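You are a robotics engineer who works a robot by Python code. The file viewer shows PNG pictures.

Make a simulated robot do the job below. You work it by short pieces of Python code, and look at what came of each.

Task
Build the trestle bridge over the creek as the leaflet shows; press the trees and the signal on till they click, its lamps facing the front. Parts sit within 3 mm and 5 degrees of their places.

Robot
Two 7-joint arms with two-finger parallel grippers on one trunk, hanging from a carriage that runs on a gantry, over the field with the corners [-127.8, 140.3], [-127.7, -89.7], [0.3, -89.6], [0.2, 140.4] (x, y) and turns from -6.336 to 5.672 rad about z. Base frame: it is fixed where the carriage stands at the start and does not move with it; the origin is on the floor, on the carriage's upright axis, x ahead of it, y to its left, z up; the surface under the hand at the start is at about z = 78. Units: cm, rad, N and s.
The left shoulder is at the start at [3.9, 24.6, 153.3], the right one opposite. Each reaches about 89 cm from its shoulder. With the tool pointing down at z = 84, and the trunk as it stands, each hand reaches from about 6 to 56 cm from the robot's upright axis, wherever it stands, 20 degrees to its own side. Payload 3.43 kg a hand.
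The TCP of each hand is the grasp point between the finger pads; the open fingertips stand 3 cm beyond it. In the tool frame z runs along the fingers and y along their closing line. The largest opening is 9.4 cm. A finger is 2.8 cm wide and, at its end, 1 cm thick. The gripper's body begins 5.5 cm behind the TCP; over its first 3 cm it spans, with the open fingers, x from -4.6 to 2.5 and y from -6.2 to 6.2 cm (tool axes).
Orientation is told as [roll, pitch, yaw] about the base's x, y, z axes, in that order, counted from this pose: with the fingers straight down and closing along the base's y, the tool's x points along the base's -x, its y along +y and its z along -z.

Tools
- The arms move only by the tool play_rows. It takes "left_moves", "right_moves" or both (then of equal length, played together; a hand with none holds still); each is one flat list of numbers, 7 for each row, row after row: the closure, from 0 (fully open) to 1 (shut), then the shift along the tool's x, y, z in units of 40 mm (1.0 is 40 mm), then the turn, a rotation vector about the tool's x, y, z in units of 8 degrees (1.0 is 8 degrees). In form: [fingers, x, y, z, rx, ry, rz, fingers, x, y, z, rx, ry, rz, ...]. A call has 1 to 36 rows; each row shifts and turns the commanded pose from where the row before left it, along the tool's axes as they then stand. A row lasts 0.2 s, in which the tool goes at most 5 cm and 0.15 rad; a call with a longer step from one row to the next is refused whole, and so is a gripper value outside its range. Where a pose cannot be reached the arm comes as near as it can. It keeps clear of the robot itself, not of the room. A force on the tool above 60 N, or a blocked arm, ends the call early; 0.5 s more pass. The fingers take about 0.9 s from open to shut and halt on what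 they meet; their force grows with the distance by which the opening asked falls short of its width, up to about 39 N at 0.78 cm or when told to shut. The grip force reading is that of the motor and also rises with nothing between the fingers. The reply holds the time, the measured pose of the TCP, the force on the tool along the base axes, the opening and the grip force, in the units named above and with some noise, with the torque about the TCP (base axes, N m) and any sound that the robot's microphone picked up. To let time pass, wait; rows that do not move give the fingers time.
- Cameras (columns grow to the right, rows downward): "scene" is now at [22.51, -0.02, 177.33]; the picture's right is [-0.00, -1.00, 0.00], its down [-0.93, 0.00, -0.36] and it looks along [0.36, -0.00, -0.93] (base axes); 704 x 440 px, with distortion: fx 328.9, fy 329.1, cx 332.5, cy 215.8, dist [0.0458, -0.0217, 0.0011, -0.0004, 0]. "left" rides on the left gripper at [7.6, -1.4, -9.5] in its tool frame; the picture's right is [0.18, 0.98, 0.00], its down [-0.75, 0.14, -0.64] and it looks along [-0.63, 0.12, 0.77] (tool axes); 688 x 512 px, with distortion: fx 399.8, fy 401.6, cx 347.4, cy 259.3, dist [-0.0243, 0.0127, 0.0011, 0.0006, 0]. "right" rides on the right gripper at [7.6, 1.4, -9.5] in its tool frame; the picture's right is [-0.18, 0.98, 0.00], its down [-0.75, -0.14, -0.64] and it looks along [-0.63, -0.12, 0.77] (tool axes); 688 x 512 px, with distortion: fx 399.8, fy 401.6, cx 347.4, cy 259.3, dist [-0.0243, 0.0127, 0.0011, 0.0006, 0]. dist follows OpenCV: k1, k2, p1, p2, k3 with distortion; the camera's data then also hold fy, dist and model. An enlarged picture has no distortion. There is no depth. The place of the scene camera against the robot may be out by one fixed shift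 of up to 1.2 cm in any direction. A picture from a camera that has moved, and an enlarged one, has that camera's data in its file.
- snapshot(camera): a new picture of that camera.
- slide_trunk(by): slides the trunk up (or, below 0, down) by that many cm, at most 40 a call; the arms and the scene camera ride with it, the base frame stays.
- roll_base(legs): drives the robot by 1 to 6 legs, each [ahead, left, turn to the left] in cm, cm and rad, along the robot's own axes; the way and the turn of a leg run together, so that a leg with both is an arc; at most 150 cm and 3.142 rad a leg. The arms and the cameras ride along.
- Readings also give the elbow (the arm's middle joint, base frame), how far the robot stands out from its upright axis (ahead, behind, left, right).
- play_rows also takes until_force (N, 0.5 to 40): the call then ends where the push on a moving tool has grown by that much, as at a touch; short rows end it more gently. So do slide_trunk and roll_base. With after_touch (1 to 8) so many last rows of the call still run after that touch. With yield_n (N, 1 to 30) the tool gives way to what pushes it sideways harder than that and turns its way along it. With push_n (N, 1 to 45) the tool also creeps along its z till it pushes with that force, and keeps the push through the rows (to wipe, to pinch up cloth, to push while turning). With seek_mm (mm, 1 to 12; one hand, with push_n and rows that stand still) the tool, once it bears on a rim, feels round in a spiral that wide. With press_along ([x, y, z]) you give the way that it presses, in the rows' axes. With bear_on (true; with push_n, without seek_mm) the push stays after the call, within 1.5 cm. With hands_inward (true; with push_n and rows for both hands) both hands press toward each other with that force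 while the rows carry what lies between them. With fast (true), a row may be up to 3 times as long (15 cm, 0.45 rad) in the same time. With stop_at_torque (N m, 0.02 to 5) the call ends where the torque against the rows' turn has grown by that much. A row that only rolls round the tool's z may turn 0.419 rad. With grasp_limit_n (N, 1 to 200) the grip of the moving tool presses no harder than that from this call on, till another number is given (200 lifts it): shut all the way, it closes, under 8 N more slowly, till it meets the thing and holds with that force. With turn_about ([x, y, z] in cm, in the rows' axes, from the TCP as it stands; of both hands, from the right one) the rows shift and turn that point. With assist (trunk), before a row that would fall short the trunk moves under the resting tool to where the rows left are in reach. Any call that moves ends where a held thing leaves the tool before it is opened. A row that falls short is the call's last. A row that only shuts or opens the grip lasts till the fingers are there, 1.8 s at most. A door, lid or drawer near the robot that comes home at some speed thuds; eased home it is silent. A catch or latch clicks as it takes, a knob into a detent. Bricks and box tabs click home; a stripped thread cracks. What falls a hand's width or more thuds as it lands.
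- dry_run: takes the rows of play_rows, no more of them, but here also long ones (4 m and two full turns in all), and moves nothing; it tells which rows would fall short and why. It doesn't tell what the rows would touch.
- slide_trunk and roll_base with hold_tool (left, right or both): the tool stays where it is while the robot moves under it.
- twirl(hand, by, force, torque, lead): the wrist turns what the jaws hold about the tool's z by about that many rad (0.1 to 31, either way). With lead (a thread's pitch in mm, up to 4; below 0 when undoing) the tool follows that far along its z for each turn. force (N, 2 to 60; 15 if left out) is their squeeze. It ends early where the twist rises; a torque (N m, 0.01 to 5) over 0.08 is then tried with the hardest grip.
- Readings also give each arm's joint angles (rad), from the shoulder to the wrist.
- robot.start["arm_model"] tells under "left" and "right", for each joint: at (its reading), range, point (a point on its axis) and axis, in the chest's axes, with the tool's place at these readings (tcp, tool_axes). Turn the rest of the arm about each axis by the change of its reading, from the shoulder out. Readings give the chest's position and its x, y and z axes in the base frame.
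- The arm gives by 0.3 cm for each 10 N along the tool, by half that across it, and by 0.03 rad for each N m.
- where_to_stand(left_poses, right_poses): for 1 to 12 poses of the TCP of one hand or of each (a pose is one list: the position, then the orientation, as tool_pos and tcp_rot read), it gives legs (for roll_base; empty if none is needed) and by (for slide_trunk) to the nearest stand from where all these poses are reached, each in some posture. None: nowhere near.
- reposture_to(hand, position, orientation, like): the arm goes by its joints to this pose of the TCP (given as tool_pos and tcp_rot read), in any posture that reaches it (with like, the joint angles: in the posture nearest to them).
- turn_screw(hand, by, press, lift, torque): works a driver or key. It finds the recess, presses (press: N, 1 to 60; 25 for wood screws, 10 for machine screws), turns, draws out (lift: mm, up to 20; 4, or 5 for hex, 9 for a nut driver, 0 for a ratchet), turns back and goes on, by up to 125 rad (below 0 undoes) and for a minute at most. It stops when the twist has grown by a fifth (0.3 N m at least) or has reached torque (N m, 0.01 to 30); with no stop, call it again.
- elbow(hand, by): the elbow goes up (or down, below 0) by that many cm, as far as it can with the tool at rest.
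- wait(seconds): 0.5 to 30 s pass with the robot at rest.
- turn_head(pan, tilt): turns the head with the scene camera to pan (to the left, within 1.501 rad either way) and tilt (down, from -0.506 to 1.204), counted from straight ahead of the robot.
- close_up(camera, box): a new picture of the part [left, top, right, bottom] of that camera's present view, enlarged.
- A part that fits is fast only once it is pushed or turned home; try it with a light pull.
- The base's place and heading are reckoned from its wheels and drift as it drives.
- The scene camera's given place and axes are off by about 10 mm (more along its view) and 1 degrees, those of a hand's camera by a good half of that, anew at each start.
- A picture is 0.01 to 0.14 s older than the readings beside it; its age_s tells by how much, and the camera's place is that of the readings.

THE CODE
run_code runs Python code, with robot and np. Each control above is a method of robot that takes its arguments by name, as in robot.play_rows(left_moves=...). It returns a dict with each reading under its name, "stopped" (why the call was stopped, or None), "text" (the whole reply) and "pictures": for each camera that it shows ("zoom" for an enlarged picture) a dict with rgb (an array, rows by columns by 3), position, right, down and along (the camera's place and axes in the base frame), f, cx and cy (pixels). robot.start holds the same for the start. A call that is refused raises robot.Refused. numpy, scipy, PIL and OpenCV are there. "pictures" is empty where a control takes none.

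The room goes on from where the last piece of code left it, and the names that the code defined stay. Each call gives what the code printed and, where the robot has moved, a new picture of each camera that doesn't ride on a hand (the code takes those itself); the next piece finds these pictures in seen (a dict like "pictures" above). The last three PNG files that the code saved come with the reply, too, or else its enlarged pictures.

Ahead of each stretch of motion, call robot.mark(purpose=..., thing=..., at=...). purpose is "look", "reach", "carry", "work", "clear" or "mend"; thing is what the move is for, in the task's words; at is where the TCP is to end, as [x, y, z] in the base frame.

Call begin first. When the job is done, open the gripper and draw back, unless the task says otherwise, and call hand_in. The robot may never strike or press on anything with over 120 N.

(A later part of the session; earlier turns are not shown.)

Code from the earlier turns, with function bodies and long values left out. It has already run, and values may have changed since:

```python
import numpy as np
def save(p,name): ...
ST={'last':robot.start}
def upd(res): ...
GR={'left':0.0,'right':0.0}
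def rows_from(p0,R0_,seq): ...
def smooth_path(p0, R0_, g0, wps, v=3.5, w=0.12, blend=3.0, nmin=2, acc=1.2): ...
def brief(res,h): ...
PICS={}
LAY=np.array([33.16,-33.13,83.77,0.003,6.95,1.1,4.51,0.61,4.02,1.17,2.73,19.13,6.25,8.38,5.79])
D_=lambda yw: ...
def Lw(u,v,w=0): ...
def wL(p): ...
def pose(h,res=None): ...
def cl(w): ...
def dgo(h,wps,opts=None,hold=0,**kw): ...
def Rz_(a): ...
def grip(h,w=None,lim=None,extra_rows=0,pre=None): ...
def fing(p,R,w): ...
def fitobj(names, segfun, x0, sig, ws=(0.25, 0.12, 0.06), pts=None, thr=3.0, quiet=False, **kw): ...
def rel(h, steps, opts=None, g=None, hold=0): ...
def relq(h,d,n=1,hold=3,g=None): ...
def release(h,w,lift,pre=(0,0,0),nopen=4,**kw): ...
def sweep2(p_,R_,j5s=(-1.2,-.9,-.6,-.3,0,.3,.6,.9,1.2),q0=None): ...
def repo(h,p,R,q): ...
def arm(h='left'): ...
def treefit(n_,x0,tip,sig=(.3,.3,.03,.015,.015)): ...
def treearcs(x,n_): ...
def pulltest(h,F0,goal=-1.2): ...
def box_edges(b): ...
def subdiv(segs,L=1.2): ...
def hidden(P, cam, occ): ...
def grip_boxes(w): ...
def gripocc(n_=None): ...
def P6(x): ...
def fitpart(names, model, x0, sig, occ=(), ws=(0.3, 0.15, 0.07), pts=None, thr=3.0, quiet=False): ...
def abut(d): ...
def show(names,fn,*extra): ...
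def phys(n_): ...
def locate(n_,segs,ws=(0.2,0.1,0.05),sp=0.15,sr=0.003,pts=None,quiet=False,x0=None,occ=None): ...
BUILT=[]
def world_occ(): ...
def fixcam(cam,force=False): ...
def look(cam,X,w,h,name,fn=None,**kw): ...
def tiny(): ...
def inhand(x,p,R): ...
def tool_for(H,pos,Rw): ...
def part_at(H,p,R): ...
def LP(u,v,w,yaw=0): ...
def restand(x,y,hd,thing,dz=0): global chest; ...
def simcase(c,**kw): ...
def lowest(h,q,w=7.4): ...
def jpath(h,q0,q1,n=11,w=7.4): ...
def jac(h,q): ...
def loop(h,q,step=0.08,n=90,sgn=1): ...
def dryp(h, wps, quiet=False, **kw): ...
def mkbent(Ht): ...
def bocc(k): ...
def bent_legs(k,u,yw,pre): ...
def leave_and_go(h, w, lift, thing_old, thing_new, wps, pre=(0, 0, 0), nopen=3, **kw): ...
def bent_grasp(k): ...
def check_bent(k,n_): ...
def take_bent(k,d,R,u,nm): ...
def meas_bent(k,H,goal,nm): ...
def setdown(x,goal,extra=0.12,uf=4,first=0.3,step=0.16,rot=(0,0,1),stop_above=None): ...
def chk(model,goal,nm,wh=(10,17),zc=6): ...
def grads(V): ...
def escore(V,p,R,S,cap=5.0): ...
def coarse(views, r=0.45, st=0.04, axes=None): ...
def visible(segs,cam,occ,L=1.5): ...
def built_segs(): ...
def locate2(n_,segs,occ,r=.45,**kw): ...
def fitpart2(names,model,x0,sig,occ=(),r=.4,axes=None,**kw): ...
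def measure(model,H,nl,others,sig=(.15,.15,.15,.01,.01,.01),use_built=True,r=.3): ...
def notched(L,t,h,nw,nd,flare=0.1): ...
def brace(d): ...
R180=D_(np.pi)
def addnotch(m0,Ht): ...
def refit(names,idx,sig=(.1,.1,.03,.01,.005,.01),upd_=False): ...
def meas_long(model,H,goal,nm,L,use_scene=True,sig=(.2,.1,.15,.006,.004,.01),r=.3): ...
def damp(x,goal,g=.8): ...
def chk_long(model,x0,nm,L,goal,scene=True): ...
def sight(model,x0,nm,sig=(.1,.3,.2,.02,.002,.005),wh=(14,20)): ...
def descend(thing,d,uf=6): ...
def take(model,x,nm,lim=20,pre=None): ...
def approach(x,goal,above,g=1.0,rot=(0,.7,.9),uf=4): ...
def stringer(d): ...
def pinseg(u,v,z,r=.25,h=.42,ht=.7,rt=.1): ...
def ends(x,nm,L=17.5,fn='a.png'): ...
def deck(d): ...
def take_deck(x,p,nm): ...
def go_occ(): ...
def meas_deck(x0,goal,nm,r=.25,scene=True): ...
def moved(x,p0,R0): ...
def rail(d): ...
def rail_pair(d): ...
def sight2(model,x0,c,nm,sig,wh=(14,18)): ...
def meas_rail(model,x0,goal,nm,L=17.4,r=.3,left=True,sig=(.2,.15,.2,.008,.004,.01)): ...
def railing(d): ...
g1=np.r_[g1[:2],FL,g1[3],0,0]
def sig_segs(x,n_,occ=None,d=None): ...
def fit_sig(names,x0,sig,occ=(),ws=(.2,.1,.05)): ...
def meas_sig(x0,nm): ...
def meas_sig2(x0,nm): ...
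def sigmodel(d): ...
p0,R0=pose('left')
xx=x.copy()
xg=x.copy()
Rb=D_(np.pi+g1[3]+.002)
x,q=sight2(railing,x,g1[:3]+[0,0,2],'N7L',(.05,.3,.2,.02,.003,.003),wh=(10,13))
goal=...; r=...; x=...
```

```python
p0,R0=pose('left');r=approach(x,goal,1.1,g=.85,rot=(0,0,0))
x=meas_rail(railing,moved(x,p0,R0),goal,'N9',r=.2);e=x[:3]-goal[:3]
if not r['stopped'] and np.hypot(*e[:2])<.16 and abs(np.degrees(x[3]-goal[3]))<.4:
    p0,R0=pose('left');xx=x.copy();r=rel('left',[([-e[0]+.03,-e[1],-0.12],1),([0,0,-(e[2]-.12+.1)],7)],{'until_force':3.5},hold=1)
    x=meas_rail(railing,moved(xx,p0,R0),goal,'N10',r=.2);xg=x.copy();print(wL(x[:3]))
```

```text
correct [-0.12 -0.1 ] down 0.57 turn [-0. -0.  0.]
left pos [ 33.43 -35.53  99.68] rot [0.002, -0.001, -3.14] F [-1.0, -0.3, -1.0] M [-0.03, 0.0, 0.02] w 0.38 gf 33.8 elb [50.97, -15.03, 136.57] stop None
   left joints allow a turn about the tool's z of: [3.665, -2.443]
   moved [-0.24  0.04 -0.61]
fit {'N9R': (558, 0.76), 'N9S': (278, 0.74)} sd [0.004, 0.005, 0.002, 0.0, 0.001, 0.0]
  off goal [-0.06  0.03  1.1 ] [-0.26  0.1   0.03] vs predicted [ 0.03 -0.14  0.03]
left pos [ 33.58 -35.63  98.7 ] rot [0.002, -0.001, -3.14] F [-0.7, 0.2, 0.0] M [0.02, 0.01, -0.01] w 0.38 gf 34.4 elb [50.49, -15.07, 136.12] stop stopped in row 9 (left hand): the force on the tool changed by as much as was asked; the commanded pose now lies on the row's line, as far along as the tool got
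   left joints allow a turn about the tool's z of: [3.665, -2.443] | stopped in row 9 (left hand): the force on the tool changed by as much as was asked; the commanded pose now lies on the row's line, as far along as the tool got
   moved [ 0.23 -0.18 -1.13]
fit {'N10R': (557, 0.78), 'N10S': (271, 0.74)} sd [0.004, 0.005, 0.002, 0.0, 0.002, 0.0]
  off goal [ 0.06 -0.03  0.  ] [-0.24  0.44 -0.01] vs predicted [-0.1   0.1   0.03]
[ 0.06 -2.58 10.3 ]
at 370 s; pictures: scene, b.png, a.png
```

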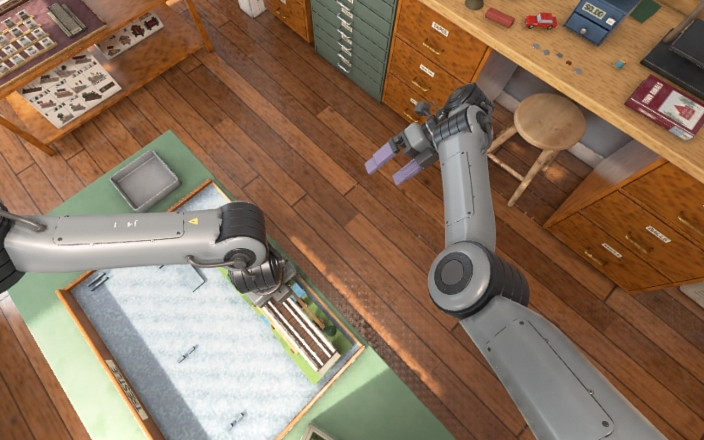

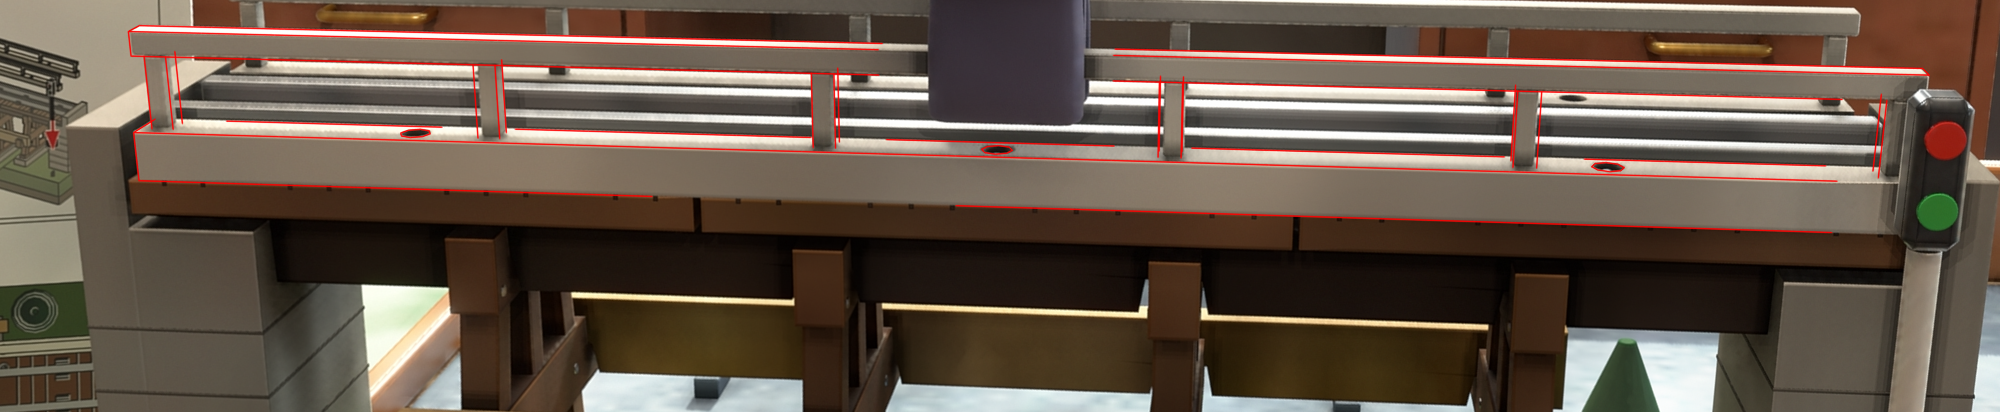

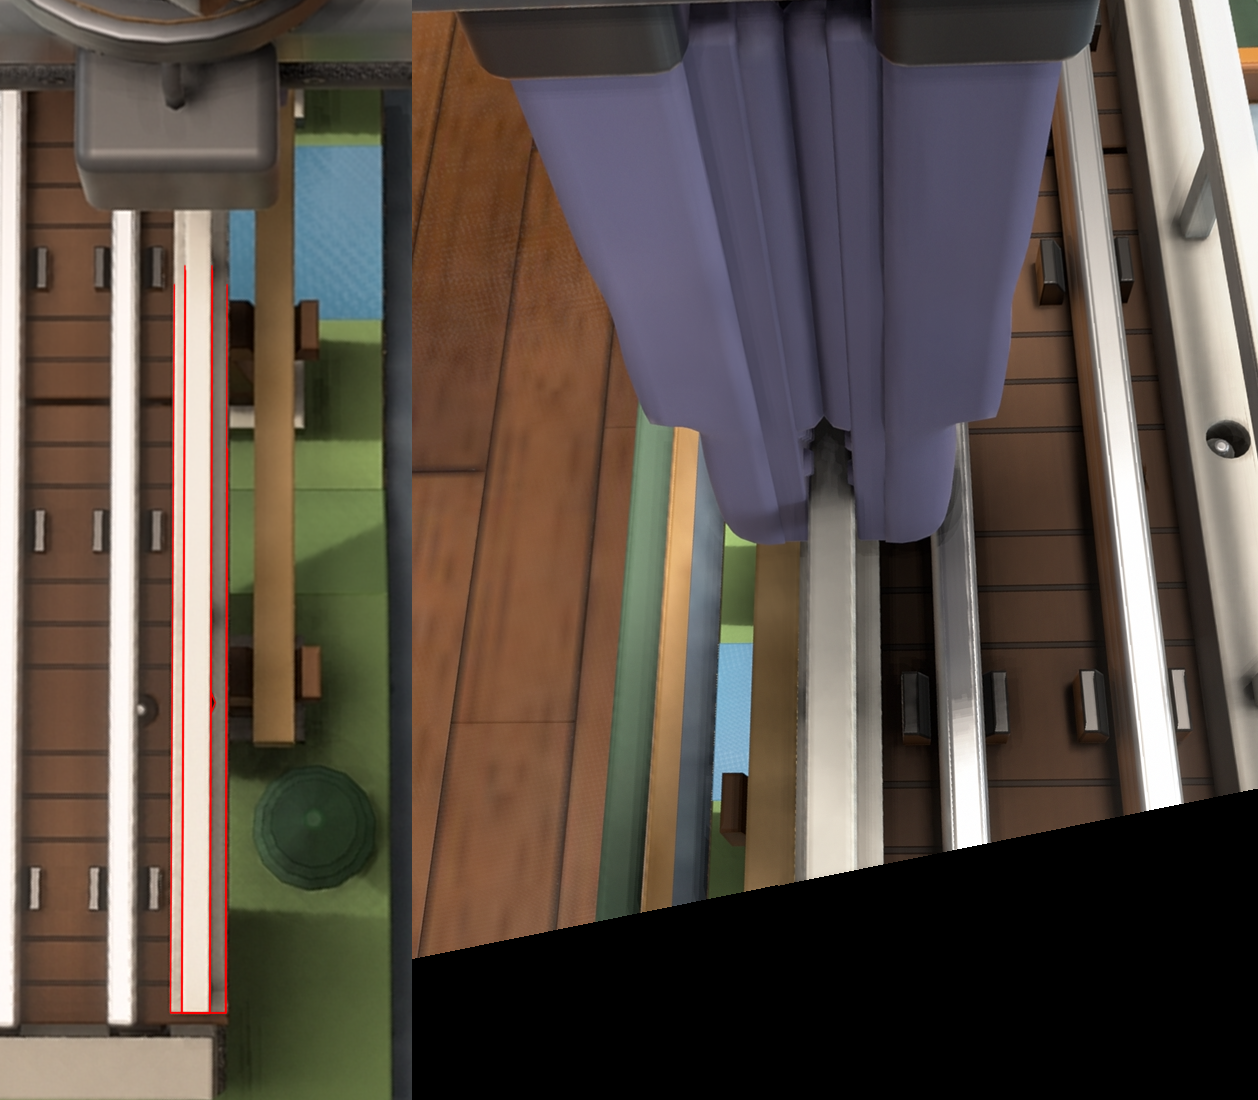

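```python
BUILT.append((np.r_[wL(xg[:3])[:2],10.3,xg[3]-LAY[3],0,0],railing))
p,R=pose('left');end=np.array([44,-8,106.]);c=cl(2.0)
seq=smooth_path(p,R,c,[(p+[0,0,5.5],R,c),(p+[3,9,6.5],R180,cl(4.5)),(end,R180,0.0)],blend=2.5)
t=robot.dry_run(left_moves=rows_from(p,R,seq))['text'];print(len(seq),t)
if 'every row' in t:
    robot.mark(purpose='clear',thing='railing',at=end.tolist())
    res=upd(robot.play_rows(left_moves=rows_from(p,R,[(p,R,c)]*3+seq+[seq[-1]]*2)));GR['left']=0.0;brief(res,'left')
    look('right',Lw(0,0,6),42,20,'RF',px=2000);look('scene',Lw(0,0,8),15,42,'SF',px=2000)
    refit(['SF','RF'],[i for i in range(len(BUILT)) if i!=15])
    xs_=fit_sig(['RF','SF'],np.r_[Lw(17,-4.7,0),LAY[3],0,0],[.2,.2,.15,.1,.01,.01],occ=[]);print('signal',wL(xs_[:3]),np.degrees(xs_[3:]-[LAY[3],0,0]))
    save(PICS['RF'],'a.png');save(PICS['SF'],'b.png')
```

```text
13 every row is in reach
left pos [ 43.8   -7.82 105.89] rot [0.003, -0.001, -3.142] F [-0.7, 0.7, -0.1] M [-0.01, -0.02, -0.04] w 9.26 gf 0.0 elb [42.29, 17.99, 144.98] stop None
   left joints allow a turn about the tool's z of: [2.793, -3.142]
locate fix_scene shift [-0.    0.   -0.01] rot [0. 0. 0.] 196 in1 0.98
0 [16.86 -0.04  0.03] [ 0.09 -0.11  0.08] top [16.88 -0.02 11.33]
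1 [-16.84  -0.02   0.02] [180.26  -0.07  -0.01] top [-16.83  -0.03  11.32]
2 [-3.48 -0.02 -2.77] [0.09 0.08 0.09] top [-3.46 -0.03  9.23]
3 [-10.54  -0.04   0.02] [ 0.11 -0.1   0.25] top [-10.5   -0.02   9.22]
4 [ 3.58 -0.02 -2.76] [ 0.04  0.1  -0.25] top [ 3.53 -0.04  9.24]
5 [10.53 -0.04  0.01] [-0.08 -0.15  0.1 ] top [10.54 -0.02  9.21]
6 [0.03 3.85 4.02] [-0.01  0.13  0.  ] top [0.03 3.85 5.82]
7 [-0.   -3.9   4.01] [-0.1   0.89  0.01] top [-0.   -3.93  5.81]
8 [-0.11  1.43  7.76] [ 0.08 -0.15  0.05] top [-0.11  1.43  9.56]
9 [-0.03 -1.32  7.78] [-0.1  -0.13  0.  ] top [-0.03 -1.31  9.58]
10 [-11.61  -0.08   9.62] [0.11 0.08 0.03] top [-11.61  -0.08  10.9 ]
11 [ 0.03 -0.07  9.62] [0.19 0.05 0.03] top [ 0.03 -0.07 10.9 ]
12 [11.66  0.01  9.61] [ 0.26 -0.04  0.  ] top [11.66  0.01 10.89]
13 [ 0.02  1.16 10.27] [0.36 2.7  0.01] top [ 0.02  1.11 11.38]
14 [ 0.07 -1.08 10.28] [ 0.07  2.7  -0.02] top [ 0.07 -1.13 11.39]
16 [-0.04  2.49 10.3 ] [ 0.42 -0.8   0.01] top [-0.04  2.53 13.3 ]
17 [ 0.06 -2.57 10.31] [0.05 0.05 0.  ] top [ 0.06 -2.57 13.31]
fit {'RF': (145, 0.79), 'SF': (68, 0.76)} sd [0.006, 0.007, 0.006, 0.014, 0.002, 0.001]
signal [17.01 -4.7   0.01] [-1.62  0.01 -0.07]
at 374 s; pictures: scene, a.png, b.png
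```

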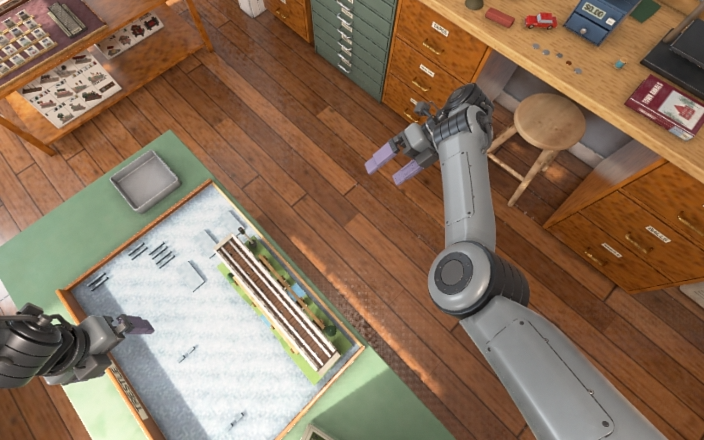

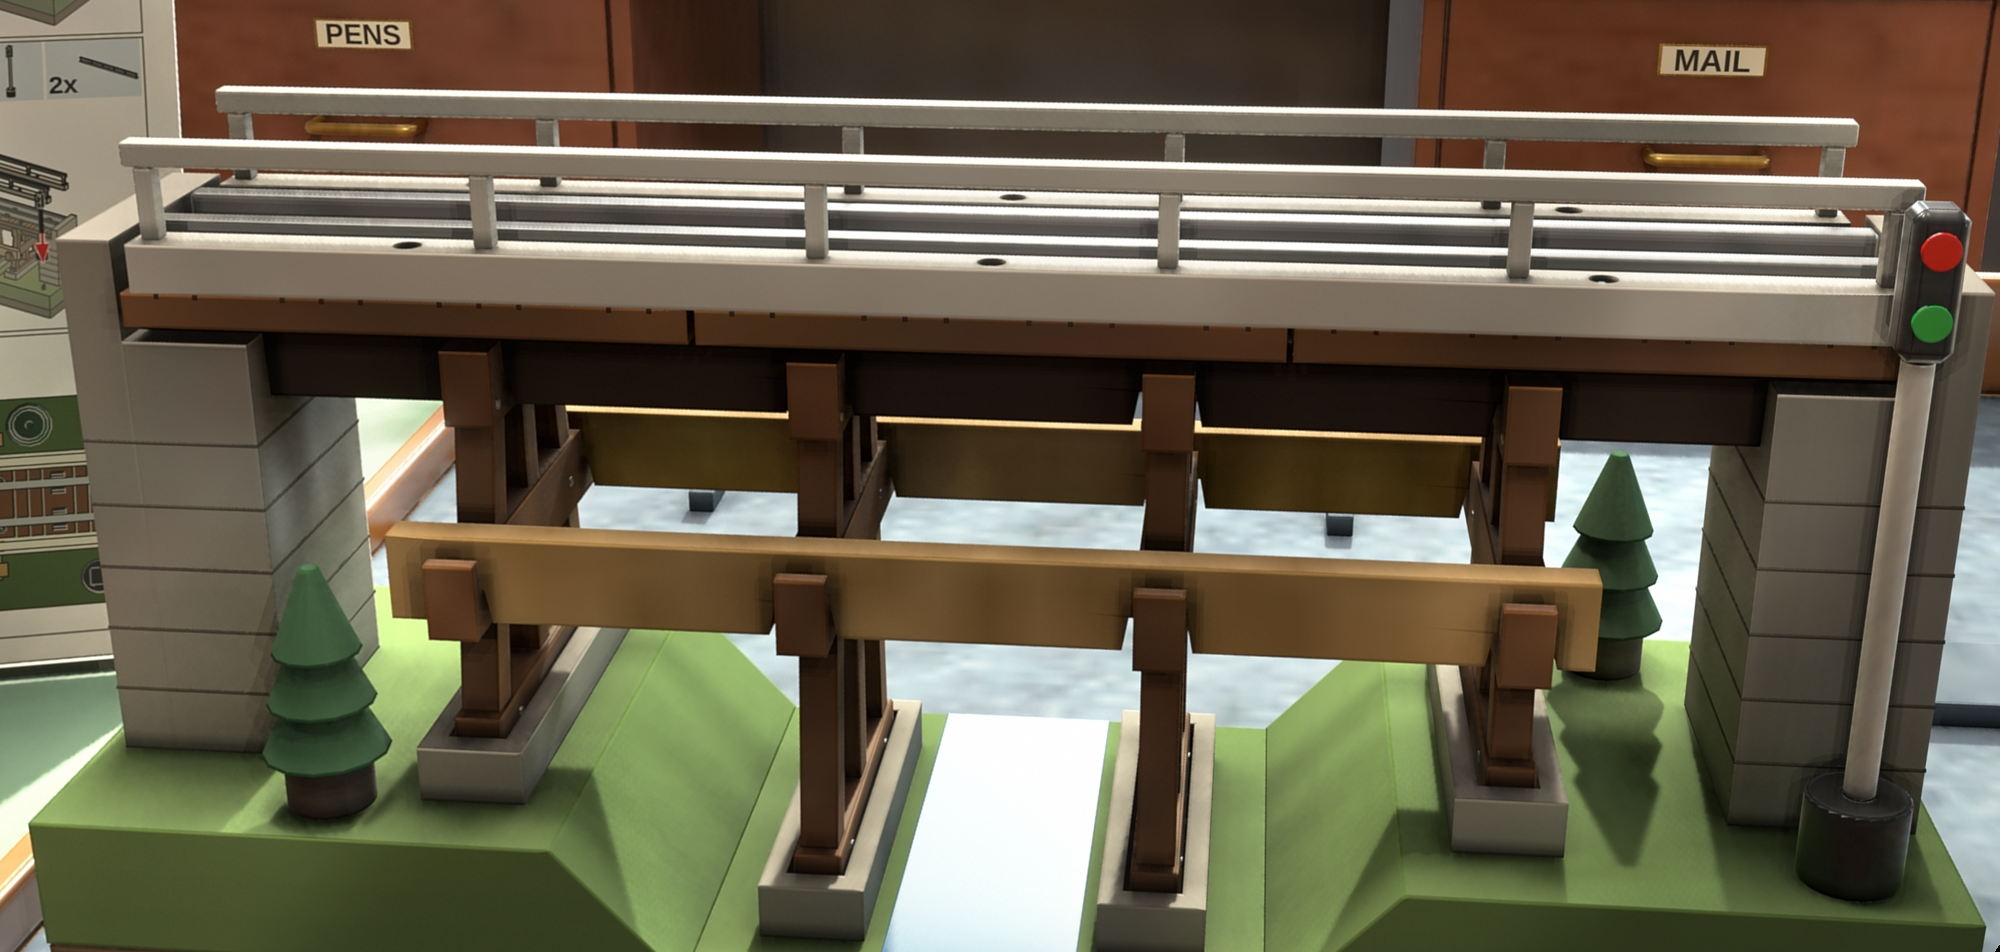

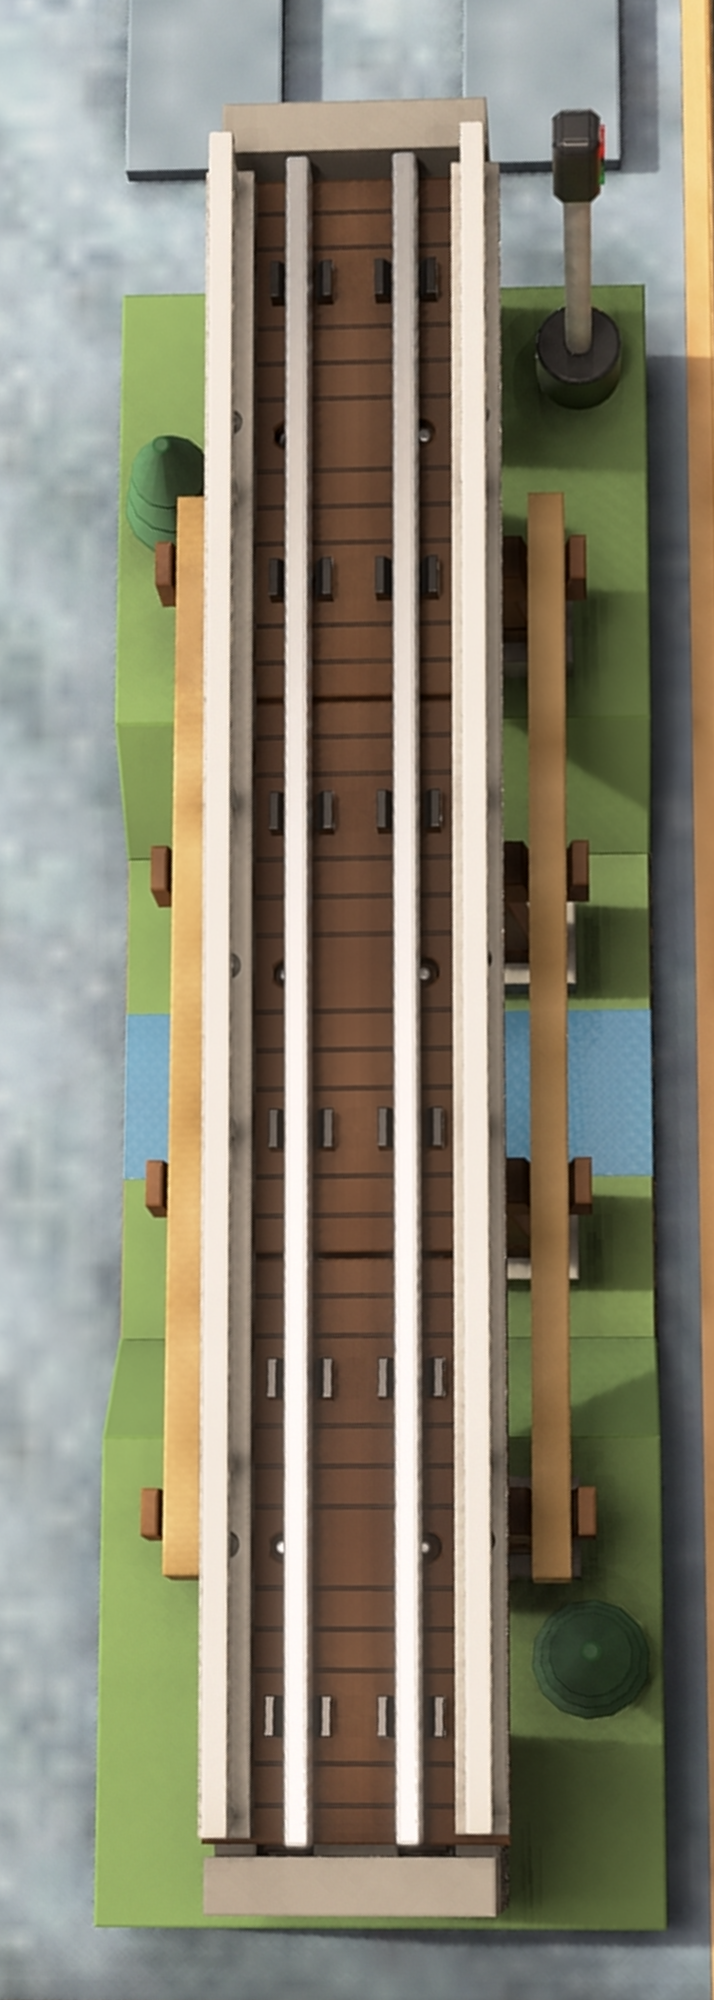

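```python
from PIL import Image
r = robot.snapshot(camera="scene")
Image.fromarray(r["pictures"]["scene"]["rgb"]).save("final_scene.png")
r2 = robot.snapshot(camera="right")
Image.fromarray(r2["pictures"]["right"]["rgb"]).save("final_right.png")
r3 = robot.snapshot(camera="left")
Image.fromarray(r3["pictures"]["left"]["rgb"]).save("final_left.png")
print(r["text"][:1500])
```

```text
taken
at 374 s; pictures: final_scene.png, final_right.png, final_left.png
```

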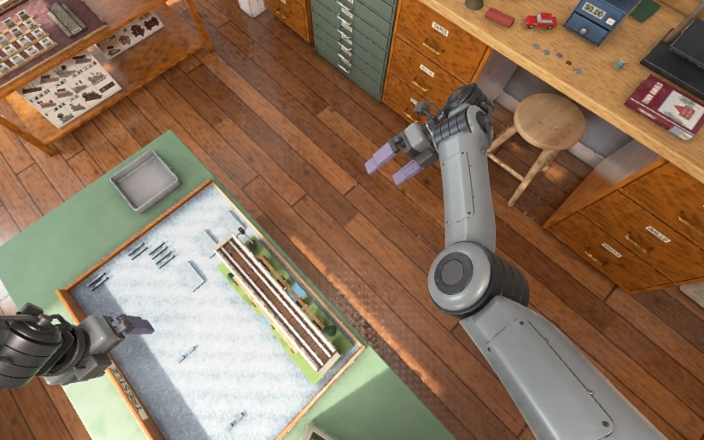

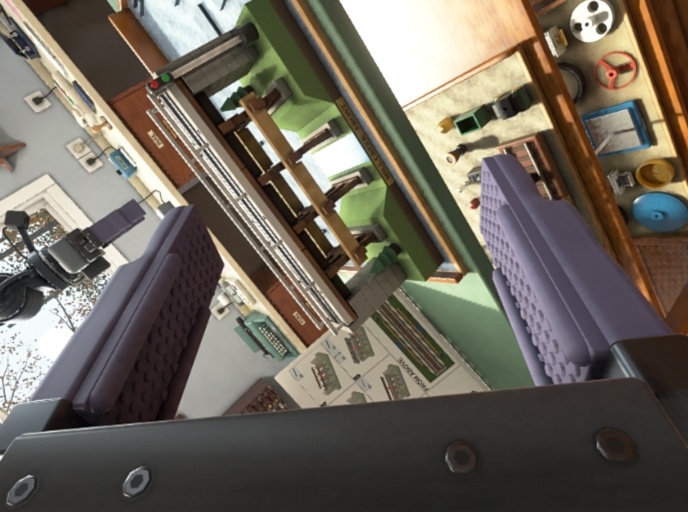

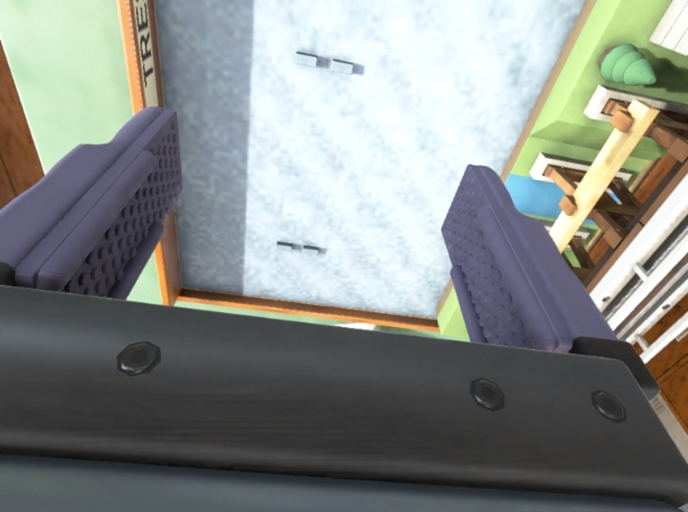

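Request:
hand_in()

```text
Handed in.
```

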